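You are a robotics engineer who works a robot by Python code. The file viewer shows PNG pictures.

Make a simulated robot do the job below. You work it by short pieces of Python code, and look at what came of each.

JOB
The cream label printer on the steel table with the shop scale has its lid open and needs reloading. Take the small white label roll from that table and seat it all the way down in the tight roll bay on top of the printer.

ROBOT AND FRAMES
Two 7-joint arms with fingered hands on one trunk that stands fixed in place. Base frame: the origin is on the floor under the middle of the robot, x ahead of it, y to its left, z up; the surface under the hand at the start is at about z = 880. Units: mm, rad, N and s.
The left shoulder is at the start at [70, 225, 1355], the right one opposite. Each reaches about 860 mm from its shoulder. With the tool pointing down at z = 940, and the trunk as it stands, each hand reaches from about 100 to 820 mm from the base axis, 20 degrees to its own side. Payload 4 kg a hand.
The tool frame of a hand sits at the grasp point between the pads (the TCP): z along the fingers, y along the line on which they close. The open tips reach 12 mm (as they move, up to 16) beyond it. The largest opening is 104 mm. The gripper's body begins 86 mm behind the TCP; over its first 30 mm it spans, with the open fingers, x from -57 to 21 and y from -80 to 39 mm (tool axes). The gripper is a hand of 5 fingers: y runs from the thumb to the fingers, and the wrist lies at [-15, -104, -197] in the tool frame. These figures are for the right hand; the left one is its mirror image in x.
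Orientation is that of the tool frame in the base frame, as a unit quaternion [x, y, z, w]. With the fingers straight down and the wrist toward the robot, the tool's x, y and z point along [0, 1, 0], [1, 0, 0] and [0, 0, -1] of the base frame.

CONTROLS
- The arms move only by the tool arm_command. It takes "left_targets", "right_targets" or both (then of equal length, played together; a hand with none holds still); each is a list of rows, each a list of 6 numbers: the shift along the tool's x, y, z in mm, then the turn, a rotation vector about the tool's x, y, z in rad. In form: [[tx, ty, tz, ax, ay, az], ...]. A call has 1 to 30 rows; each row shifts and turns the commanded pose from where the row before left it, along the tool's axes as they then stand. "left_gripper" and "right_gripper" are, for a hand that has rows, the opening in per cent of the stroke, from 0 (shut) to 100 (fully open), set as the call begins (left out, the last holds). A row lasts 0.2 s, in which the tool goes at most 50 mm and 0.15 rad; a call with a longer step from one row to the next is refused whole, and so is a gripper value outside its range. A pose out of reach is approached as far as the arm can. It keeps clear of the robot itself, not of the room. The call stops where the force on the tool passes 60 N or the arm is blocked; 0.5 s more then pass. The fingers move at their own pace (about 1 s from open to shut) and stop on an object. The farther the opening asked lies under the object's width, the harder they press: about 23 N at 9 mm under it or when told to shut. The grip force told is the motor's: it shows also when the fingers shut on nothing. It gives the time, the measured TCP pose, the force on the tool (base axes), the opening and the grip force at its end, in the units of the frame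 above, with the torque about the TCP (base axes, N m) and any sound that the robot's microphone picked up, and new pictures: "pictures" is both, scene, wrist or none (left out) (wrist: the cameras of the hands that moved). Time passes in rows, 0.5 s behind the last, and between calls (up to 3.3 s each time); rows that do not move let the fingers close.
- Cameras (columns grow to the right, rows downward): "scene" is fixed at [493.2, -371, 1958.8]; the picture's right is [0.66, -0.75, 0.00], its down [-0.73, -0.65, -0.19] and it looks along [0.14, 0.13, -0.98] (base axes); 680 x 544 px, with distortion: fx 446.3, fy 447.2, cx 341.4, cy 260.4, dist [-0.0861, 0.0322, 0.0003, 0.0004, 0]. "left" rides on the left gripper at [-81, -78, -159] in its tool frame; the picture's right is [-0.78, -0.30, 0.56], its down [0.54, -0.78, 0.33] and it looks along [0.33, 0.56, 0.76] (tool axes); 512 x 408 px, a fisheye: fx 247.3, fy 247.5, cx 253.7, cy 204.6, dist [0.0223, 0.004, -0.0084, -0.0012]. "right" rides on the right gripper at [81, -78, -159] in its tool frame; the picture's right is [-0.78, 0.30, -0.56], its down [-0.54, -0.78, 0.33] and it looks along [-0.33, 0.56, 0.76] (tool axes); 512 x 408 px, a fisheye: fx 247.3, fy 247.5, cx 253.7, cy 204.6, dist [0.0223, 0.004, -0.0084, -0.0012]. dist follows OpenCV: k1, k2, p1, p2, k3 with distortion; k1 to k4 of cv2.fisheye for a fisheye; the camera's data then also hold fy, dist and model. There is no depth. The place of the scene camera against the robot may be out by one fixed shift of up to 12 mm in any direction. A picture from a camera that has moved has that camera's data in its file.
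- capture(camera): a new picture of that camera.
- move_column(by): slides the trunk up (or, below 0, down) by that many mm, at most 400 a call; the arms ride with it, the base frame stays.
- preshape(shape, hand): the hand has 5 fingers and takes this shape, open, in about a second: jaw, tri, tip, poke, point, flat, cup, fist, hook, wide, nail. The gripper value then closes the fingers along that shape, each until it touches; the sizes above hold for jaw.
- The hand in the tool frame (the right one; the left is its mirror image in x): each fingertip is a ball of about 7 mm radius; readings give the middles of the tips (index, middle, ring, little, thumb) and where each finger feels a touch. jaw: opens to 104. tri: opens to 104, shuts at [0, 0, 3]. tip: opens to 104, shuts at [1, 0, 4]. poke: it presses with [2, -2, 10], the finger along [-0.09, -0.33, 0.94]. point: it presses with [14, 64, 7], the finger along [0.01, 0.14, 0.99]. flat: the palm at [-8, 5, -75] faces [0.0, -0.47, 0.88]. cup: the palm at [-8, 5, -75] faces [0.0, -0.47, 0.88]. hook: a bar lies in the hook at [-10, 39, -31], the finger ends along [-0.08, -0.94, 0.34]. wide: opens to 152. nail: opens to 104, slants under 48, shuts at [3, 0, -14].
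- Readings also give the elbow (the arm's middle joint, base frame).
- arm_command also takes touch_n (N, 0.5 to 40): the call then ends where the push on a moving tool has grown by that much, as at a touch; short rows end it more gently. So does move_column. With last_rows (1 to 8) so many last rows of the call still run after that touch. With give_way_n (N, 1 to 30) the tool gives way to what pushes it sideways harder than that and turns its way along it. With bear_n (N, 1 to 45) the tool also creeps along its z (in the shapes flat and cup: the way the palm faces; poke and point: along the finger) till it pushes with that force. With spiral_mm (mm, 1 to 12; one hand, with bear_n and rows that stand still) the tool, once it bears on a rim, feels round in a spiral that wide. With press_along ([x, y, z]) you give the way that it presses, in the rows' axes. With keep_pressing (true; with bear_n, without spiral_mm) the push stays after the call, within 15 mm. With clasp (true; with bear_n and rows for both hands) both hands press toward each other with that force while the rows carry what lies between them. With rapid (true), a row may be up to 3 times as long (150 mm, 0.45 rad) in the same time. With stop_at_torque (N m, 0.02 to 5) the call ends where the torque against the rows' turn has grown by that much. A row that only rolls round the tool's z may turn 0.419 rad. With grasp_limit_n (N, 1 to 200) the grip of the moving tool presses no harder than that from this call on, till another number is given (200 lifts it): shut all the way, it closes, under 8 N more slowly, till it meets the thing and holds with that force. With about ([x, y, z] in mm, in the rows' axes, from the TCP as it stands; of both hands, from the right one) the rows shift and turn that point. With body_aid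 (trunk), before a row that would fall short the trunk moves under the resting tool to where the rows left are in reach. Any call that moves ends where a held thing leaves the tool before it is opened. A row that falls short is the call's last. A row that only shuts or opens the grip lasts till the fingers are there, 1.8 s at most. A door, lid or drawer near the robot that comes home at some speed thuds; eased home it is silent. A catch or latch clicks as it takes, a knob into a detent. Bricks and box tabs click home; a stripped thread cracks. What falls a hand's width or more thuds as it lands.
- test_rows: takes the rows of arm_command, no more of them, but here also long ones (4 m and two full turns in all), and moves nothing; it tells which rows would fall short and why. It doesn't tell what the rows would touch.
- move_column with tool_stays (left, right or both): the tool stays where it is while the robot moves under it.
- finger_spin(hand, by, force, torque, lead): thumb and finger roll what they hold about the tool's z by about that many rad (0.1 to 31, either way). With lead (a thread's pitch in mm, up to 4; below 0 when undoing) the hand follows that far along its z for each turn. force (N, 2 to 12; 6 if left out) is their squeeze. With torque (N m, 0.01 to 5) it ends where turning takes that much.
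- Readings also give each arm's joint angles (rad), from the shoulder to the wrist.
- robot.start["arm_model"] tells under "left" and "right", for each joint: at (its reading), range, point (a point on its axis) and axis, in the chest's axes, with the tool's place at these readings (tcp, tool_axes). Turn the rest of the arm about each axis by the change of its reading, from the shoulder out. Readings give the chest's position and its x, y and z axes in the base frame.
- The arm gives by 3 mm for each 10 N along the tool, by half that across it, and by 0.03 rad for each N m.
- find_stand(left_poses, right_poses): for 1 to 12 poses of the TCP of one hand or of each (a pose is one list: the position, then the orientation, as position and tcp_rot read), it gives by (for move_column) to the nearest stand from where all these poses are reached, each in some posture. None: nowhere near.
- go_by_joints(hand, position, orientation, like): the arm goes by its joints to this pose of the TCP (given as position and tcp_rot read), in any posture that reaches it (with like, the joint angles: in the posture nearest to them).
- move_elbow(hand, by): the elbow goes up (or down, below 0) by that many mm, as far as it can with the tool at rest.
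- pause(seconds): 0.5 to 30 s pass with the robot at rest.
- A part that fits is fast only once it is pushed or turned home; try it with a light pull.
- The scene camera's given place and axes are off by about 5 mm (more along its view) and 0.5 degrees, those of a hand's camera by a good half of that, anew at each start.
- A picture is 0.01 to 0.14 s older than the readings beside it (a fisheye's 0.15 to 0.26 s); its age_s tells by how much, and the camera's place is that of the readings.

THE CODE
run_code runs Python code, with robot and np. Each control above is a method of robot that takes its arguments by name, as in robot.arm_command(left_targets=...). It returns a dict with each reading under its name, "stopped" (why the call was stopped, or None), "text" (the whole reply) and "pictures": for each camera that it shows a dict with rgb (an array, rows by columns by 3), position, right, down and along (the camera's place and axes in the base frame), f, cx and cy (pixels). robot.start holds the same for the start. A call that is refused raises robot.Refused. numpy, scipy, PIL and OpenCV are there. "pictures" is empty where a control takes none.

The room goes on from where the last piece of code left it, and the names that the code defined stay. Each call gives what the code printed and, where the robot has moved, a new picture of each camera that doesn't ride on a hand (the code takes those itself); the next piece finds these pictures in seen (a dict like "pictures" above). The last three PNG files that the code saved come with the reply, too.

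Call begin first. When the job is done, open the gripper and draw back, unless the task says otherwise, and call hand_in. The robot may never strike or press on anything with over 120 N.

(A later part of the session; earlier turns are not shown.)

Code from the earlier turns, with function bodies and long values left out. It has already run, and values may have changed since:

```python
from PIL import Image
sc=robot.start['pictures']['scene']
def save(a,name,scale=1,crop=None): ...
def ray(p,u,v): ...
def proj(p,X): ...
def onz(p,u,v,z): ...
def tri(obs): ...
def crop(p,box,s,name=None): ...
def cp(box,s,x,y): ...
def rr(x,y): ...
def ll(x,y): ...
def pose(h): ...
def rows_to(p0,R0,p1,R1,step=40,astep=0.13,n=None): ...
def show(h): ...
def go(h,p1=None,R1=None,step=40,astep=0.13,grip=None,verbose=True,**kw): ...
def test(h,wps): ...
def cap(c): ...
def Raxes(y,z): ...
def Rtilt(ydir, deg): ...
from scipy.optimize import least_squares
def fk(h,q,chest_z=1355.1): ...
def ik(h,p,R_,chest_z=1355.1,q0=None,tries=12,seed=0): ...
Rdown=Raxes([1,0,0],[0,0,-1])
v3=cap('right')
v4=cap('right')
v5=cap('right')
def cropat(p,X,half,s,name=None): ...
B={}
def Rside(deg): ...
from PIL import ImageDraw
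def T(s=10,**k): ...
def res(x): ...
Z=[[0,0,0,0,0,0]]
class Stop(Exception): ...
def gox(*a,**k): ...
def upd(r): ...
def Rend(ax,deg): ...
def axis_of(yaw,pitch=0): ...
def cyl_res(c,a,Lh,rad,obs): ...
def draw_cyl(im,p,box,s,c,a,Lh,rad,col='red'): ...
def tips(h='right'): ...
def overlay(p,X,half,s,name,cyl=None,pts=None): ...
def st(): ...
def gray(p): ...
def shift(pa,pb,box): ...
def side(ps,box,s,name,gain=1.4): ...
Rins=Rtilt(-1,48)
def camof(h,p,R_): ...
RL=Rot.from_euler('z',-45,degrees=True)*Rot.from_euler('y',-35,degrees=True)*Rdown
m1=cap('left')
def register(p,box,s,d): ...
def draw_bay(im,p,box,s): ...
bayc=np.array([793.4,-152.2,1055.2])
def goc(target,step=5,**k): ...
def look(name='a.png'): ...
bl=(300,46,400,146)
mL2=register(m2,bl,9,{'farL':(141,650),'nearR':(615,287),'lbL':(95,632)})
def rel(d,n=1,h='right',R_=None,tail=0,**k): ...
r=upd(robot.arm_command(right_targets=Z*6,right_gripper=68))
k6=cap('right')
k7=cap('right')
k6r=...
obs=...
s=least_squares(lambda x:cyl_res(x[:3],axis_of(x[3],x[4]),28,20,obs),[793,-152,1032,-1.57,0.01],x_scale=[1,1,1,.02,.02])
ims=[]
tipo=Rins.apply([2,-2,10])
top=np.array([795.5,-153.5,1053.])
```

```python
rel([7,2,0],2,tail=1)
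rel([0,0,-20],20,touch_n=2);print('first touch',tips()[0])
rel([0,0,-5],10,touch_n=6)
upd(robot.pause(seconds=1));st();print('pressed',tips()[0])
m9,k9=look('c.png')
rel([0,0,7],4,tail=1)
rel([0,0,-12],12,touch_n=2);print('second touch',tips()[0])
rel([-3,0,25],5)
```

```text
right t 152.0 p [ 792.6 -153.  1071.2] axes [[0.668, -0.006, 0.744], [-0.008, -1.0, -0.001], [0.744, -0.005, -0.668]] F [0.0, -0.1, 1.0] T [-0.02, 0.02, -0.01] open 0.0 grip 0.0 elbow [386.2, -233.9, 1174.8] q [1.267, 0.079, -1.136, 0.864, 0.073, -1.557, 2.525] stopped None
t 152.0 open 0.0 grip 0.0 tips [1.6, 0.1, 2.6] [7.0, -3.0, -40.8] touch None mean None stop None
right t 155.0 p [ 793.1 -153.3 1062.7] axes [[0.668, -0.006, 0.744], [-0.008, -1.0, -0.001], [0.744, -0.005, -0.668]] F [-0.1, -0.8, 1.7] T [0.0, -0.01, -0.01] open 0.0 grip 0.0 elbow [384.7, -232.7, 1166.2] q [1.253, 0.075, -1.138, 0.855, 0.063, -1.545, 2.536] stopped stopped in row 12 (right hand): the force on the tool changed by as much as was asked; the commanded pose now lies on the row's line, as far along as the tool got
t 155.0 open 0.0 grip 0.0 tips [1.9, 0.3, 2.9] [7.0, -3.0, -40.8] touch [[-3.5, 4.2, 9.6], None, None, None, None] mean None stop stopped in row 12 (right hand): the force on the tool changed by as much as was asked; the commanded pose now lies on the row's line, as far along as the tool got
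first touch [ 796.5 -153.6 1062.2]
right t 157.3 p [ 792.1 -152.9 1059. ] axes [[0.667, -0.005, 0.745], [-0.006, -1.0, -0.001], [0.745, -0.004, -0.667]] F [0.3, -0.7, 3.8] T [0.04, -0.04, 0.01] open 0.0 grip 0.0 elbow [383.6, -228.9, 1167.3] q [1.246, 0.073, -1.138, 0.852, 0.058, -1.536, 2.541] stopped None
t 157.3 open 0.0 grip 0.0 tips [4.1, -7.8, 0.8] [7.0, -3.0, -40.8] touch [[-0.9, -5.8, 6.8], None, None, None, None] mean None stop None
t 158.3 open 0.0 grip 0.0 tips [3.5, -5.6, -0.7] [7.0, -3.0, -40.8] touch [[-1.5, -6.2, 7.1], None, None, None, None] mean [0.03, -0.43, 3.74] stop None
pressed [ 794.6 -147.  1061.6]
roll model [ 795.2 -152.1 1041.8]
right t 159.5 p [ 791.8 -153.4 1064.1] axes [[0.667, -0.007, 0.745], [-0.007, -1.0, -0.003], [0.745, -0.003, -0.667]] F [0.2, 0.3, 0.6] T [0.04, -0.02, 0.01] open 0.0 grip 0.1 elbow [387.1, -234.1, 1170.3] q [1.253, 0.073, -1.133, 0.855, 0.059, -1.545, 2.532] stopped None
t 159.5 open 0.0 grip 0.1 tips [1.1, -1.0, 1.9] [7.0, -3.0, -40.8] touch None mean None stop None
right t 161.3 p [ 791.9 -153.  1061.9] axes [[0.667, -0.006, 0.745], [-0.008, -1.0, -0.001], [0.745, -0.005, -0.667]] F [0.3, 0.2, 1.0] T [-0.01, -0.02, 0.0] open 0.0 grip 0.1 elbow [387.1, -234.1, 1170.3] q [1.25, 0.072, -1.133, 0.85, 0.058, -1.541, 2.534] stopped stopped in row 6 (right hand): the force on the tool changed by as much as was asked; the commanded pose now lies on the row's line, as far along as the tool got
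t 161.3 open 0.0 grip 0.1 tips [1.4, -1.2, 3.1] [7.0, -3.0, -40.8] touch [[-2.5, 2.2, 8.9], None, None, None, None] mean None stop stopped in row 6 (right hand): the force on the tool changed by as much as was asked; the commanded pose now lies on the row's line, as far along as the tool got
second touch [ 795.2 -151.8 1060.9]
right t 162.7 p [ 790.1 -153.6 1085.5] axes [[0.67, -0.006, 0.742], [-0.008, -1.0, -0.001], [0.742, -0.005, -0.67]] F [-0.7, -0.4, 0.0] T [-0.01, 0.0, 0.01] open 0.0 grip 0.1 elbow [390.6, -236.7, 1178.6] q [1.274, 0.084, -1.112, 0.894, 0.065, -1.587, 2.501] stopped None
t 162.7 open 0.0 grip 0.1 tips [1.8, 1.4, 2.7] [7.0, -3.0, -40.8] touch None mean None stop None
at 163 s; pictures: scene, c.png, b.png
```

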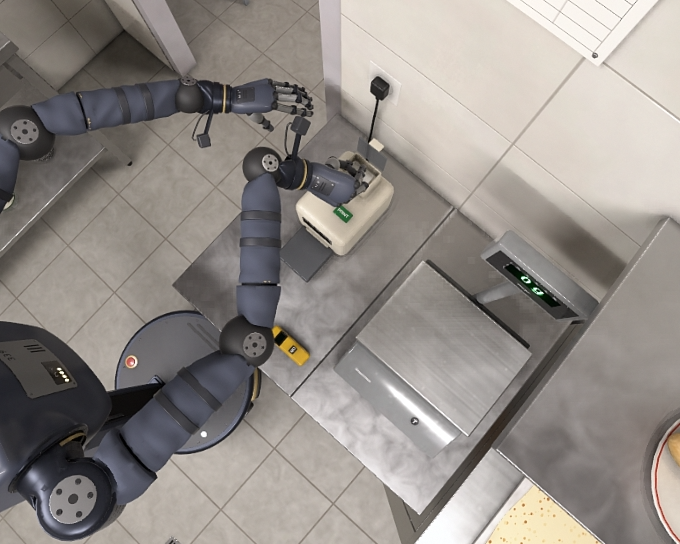

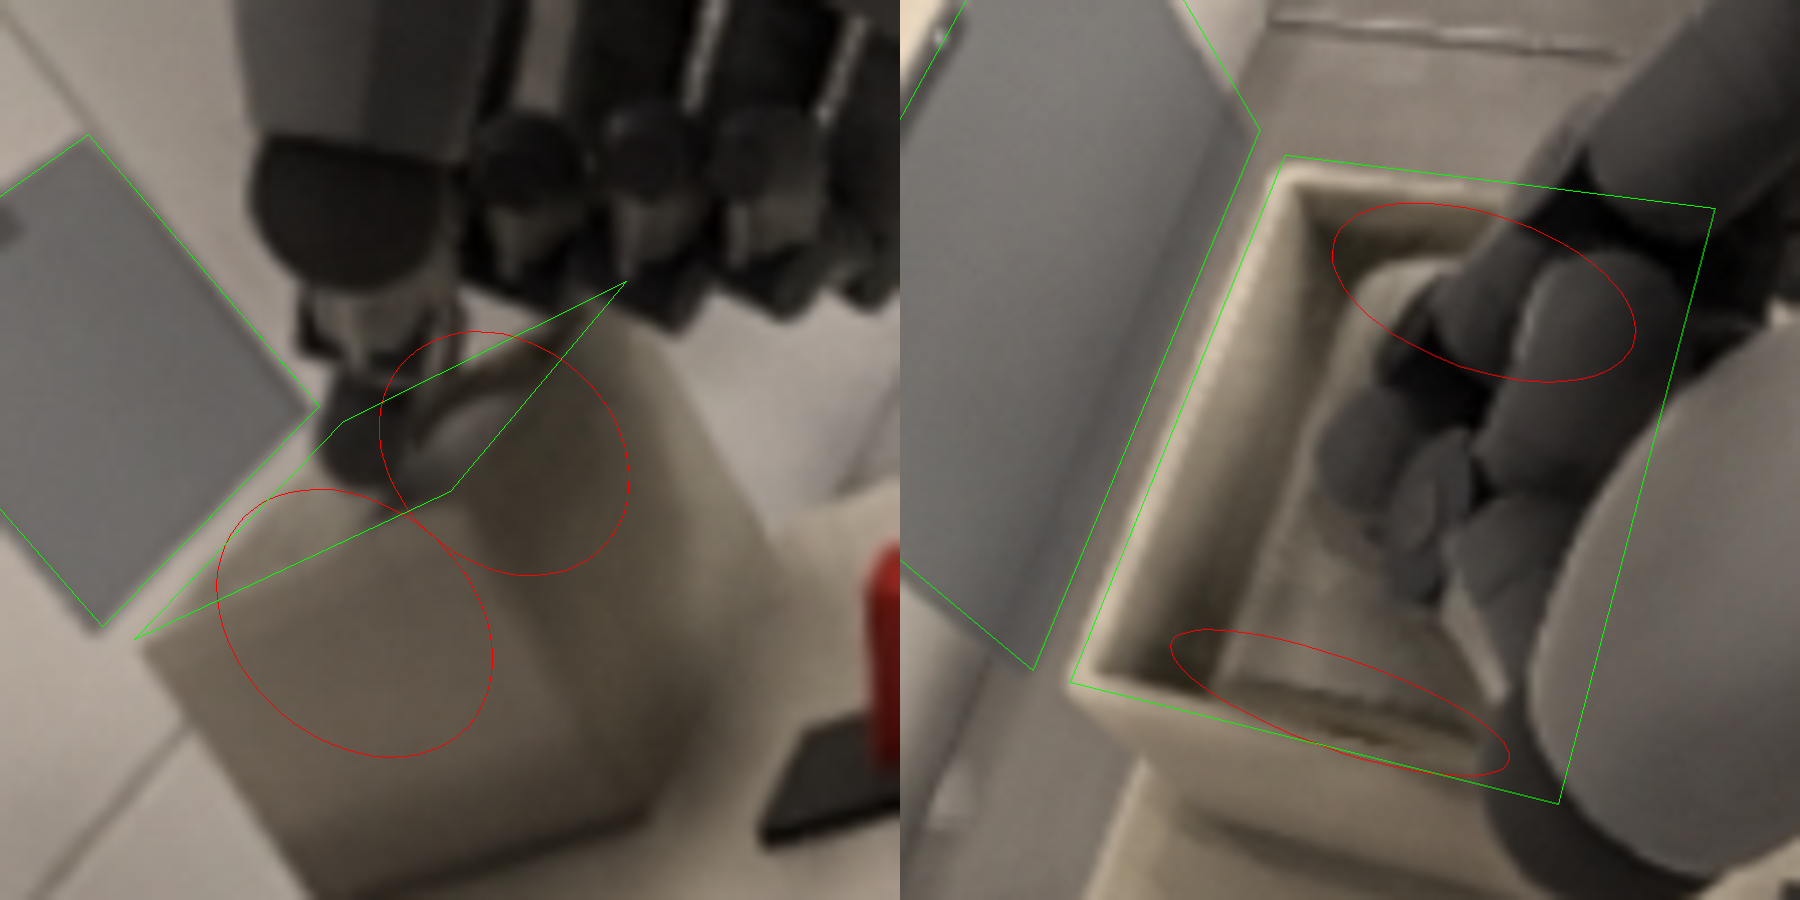

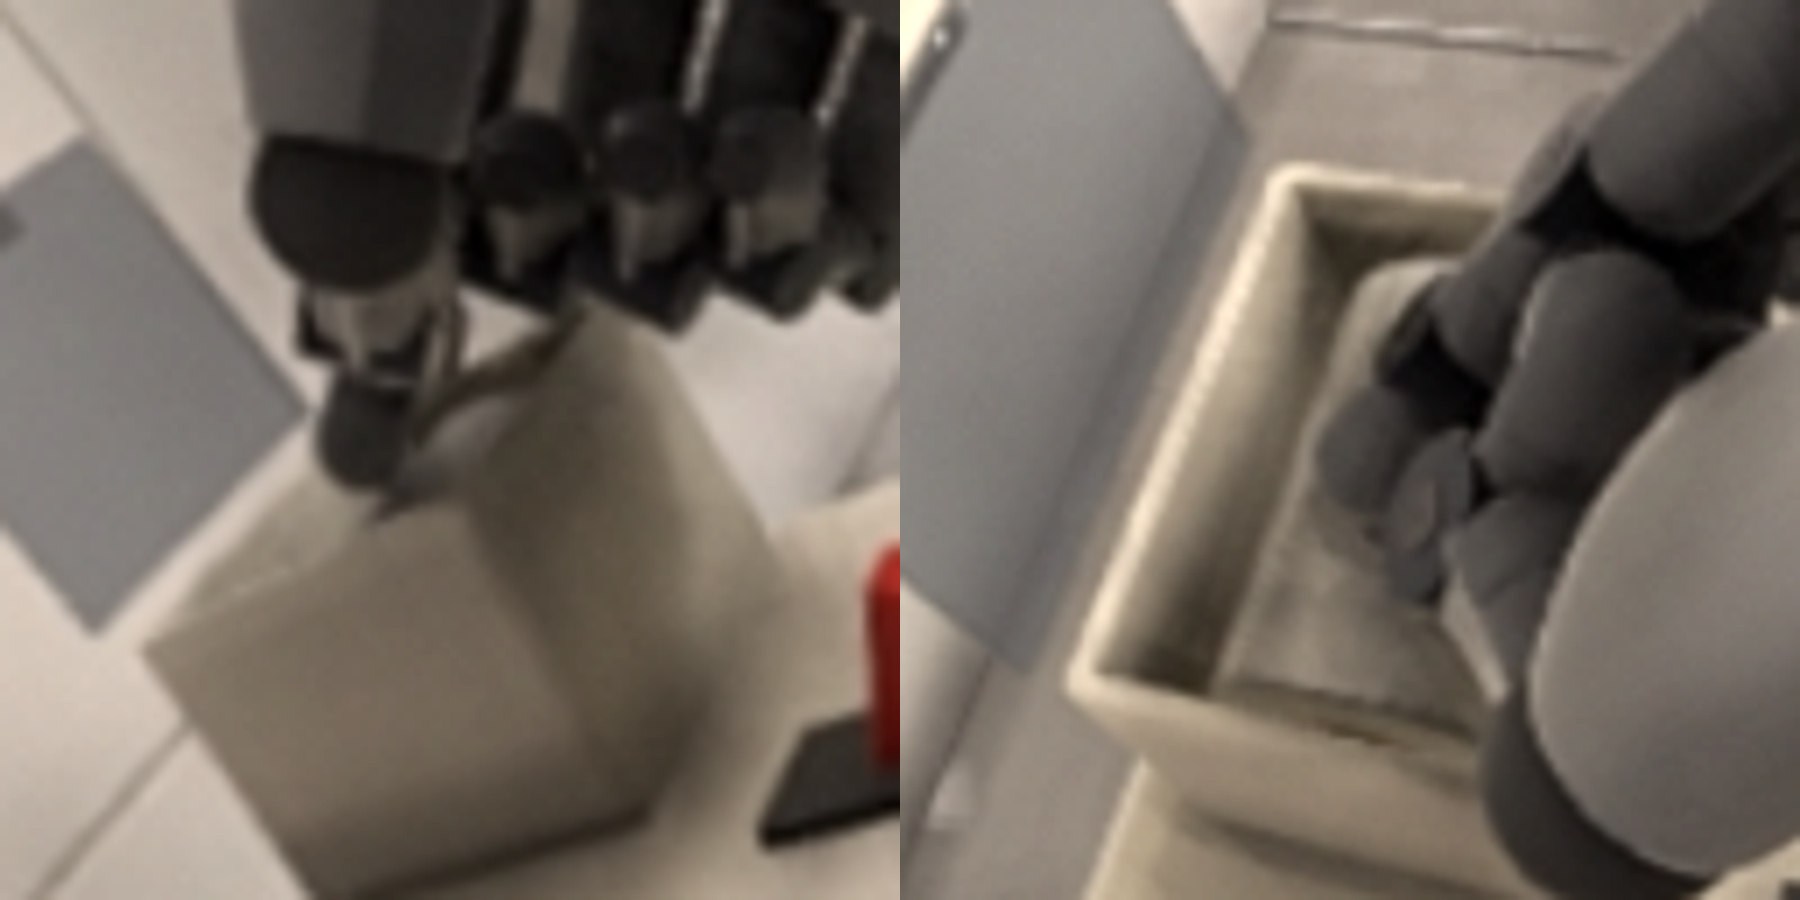

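```python
rel([-20,0,35],4)
rel([-45,-20,20],4)
upd(robot.preshape(shape='jaw',hand='right'))
upd(robot.arm_command(right_targets=Z*4,right_gripper=100,grasp_limit_n=200))
kf=cap('right');mf=cap('left')
gox('left',[640,170,1130],RL,step=30)
gox('left',[500,220,1200],Rdown,step=30,astep=0.1)
gox('right',[600,-250,1180],Rtilt(-1,38),step=25)
gox('right',[470,-400,1200],Rdown,step=25,astep=0.1)
upd(robot.pause(seconds=2));show('right')
sf=cap('scene')
cropat(kf,bayc,80,6,'a.png')
save(np.hstack([np.array(crop(x,(220,120,420,400),4)) for x in (sc,sf)]),'b.png')
save(np.hstack([m1['rgb'],mf['rgb']]),'c.png',1.6)
```

```text
right t 164.0 p [ 770.  -152.2 1122.2] axes [[0.668, -0.005, 0.744], [-0.005, -1.0, -0.002], [0.744, -0.002, -0.668]] F [-0.3, -0.8, -0.3] T [0.01, 0.03, 0.01] open 0.0 grip 0.0 elbow [388.8, -252.4, 1180.2] q [1.286, 0.138, -1.082, 1.065, 0.073, -1.717, 2.464] stopped None
t 164.0 open 0.0 grip 0.0 tips [1.8, 1.4, 2.7] [7.0, -3.0, -40.8] touch None mean None stop None
right t 165.2 p [ 725.2 -174.  1143.1] axes [[0.668, -0.005, 0.744], [-0.005, -1.0, -0.002], [0.744, -0.002, -0.668]] F [-0.7, 0.3, 0.5] T [-0.01, 0.0, 0.03] open 0.0 grip 0.0 elbow [379.1, -298.2, 1171.2] q [1.258, 0.274, -1.068, 1.358, 0.106, -1.876, 2.459] stopped None
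t 165.2 open 0.0 grip 0.0 tips [1.8, 1.4, 2.7] [7.0, -3.0, -40.8] touch None mean None stop None
left t 169.8 p [ 639.4  170.2 1130. ] axes [[0.709, 0.705, -0.001], [0.578, -0.581, 0.573], [0.403, -0.407, -0.82]] F [0.7, 0.0, -0.6] T [0.0, -0.01, 0.0] open 103.8 grip 0.0 elbow [267.9, 475.6, 1350.7] q [2.059, 0.902, -2.356, 1.707, -2.318, -0.175, -2.187] stopped None
left t 172.8 p [ 501.   220.6 1202.4] axes [[-0.003, 1.0, 0.001], [1.0, 0.003, 0.001], [0.001, 0.001, -1.0]] F [0.3, 0.3, 0.3] T [-0.04, 0.01, -0.03] open 103.8 grip 0.0 elbow [210.8, 484.5, 1412.0] q [2.421, 0.96, -2.121, 2.103, -1.67, 1.187, -2.009] stopped None
right t 175.2 p [ 597.2 -249.2 1181. ] axes [[0.793, 0.003, 0.61], [0.001, -1.0, 0.003], [0.61, -0.001, -0.793]] F [0.0, -0.2, 0.5] T [0.03, 0.0, 0.0] open 96.8 grip 0.1 elbow [331.1, -421.5, 1298.0] q [1.709, 0.705, -1.531, 1.883, 0.86, -2.016, 2.742] stopped None
right t 179.8 p [ 472.4 -400.8 1199.2] axes [[0.0, 1.0, 0.0], [1.0, 0.0, 0.003], [0.003, 0.0, -1.0]] F [-0.5, 0.4, -0.6] T [-0.02, 0.01, 0.03] open 96.8 grip 0.0 elbow [112.4, -551.7, 1281.7] q [1.838, 1.494, -1.414, 2.014, 1.445, -1.381, 0.531] stopped None
right t 181.8 p [ 472.3 -400.9 1199.1] axes [[0.0, 1.0, 0.0], [1.0, 0.0, 0.003], [0.003, 0.0, -1.0]] F [0.0, 0.6, 0.4] T [0.0, 0.0, 0.01] open 96.8 grip 0.1 elbow [112.4, -551.7, 1281.7] q [1.836, 1.494, -1.414, 2.014, 1.445, -1.381, 0.531] stopped None
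box (125, 209, 285, 369) s 6
at 182 s; pictures: scene, a.png, b.png, c.png
```

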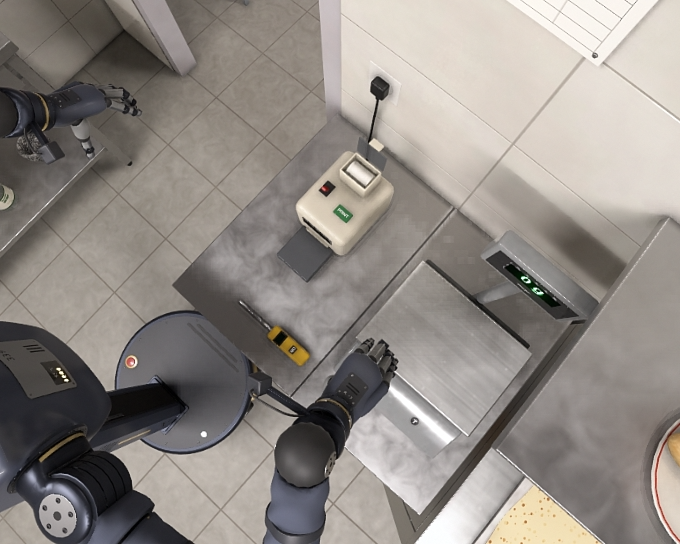

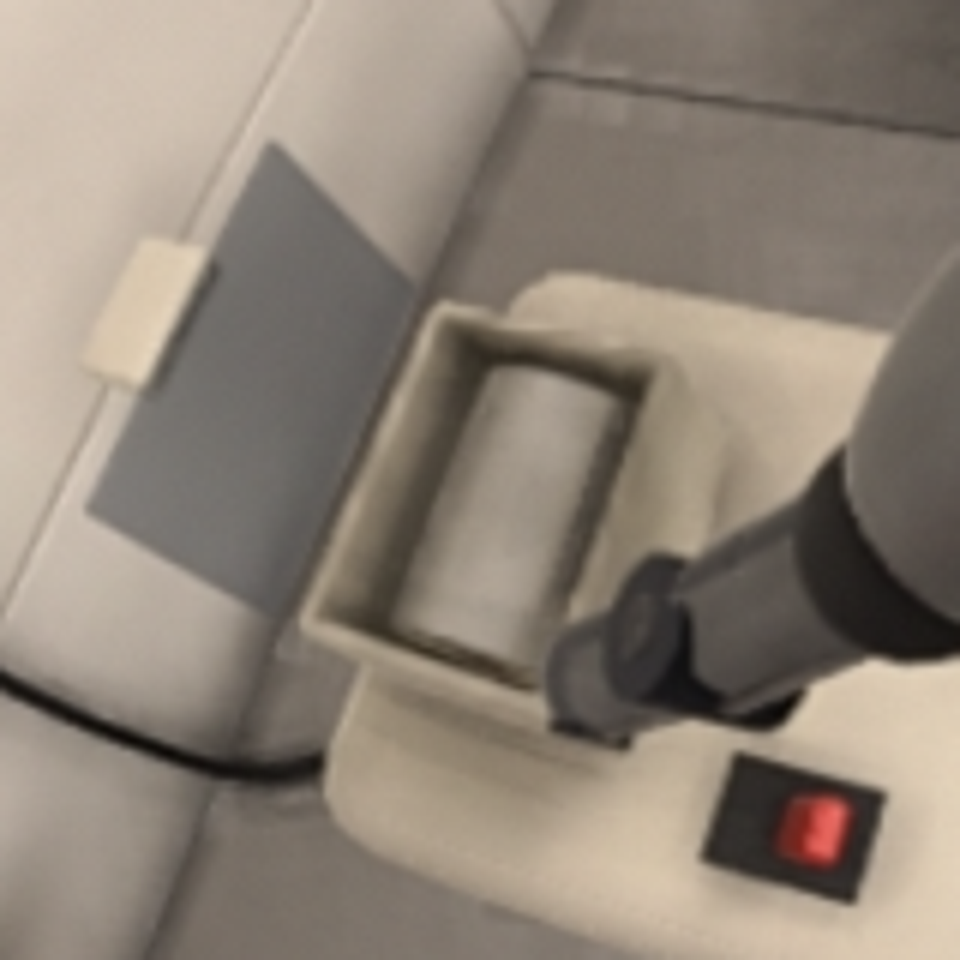

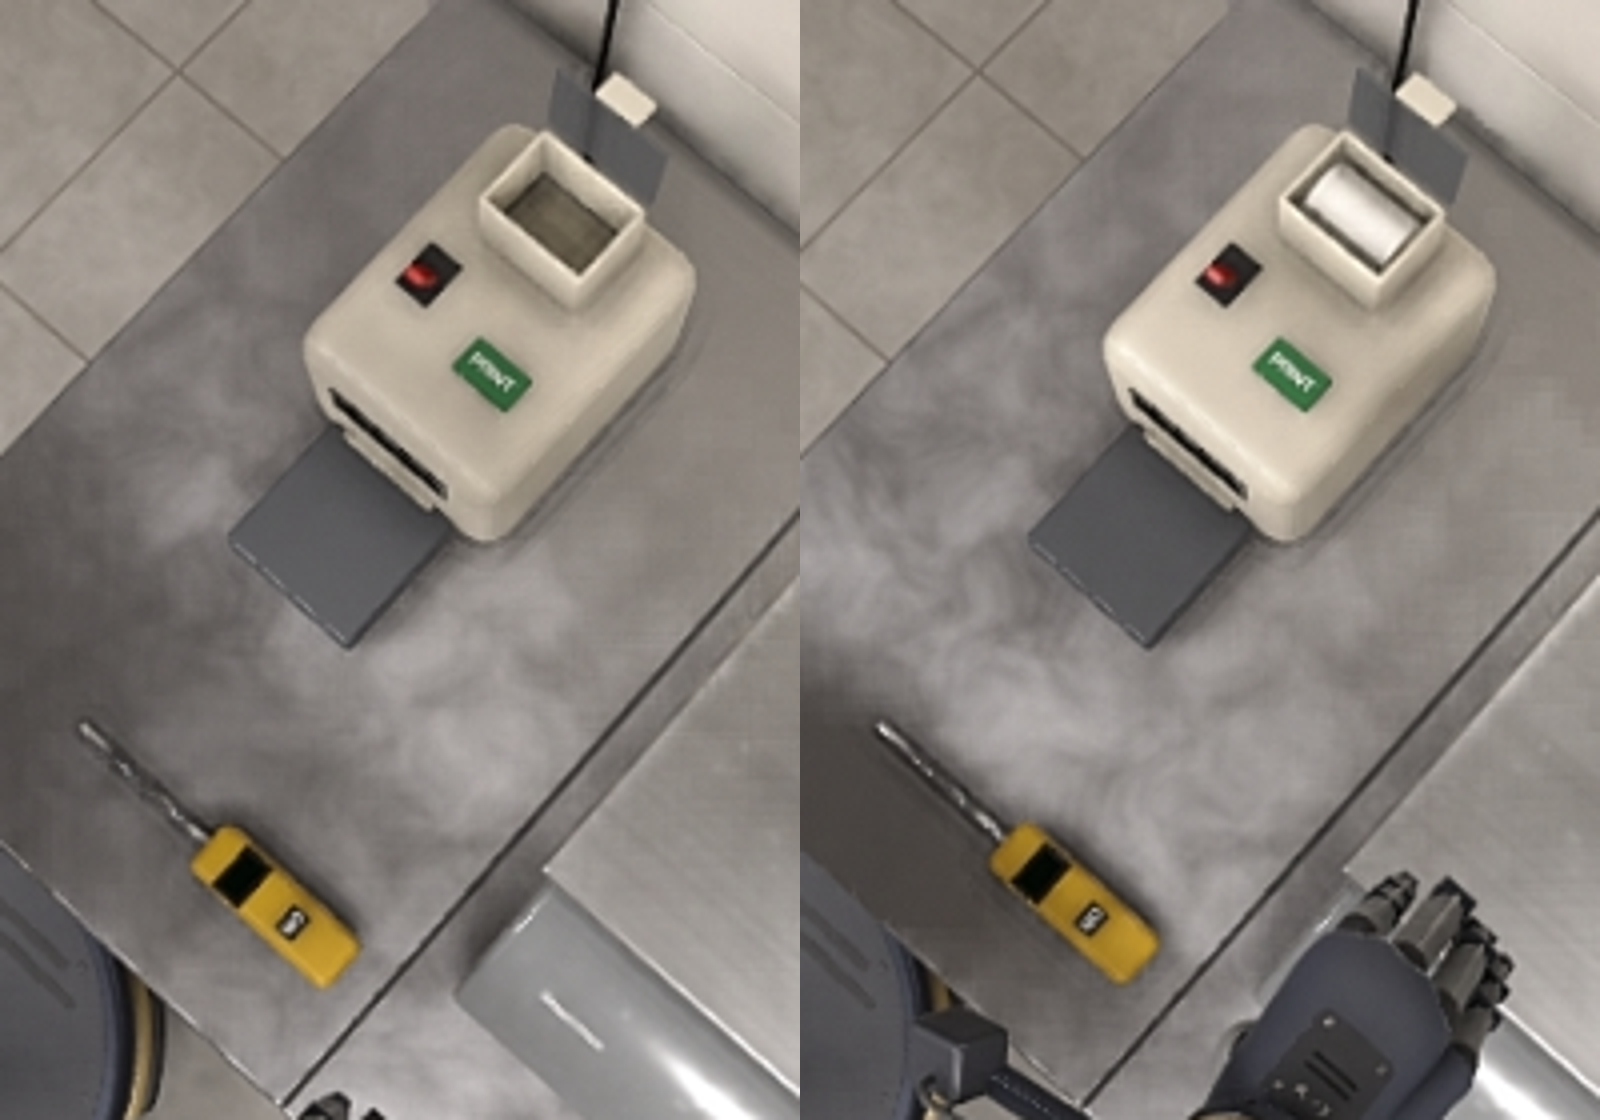

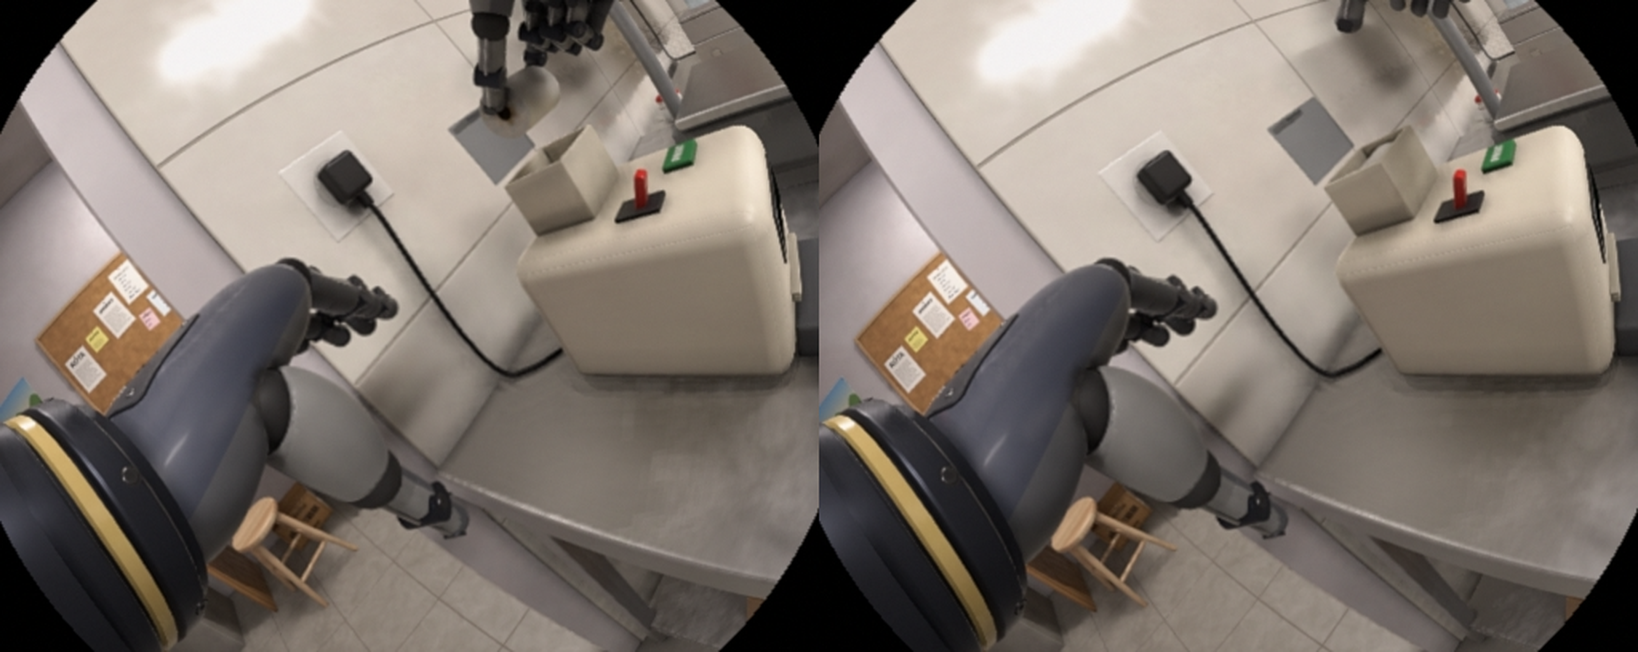

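Request:
hand_in()

```text
Handed in.
```

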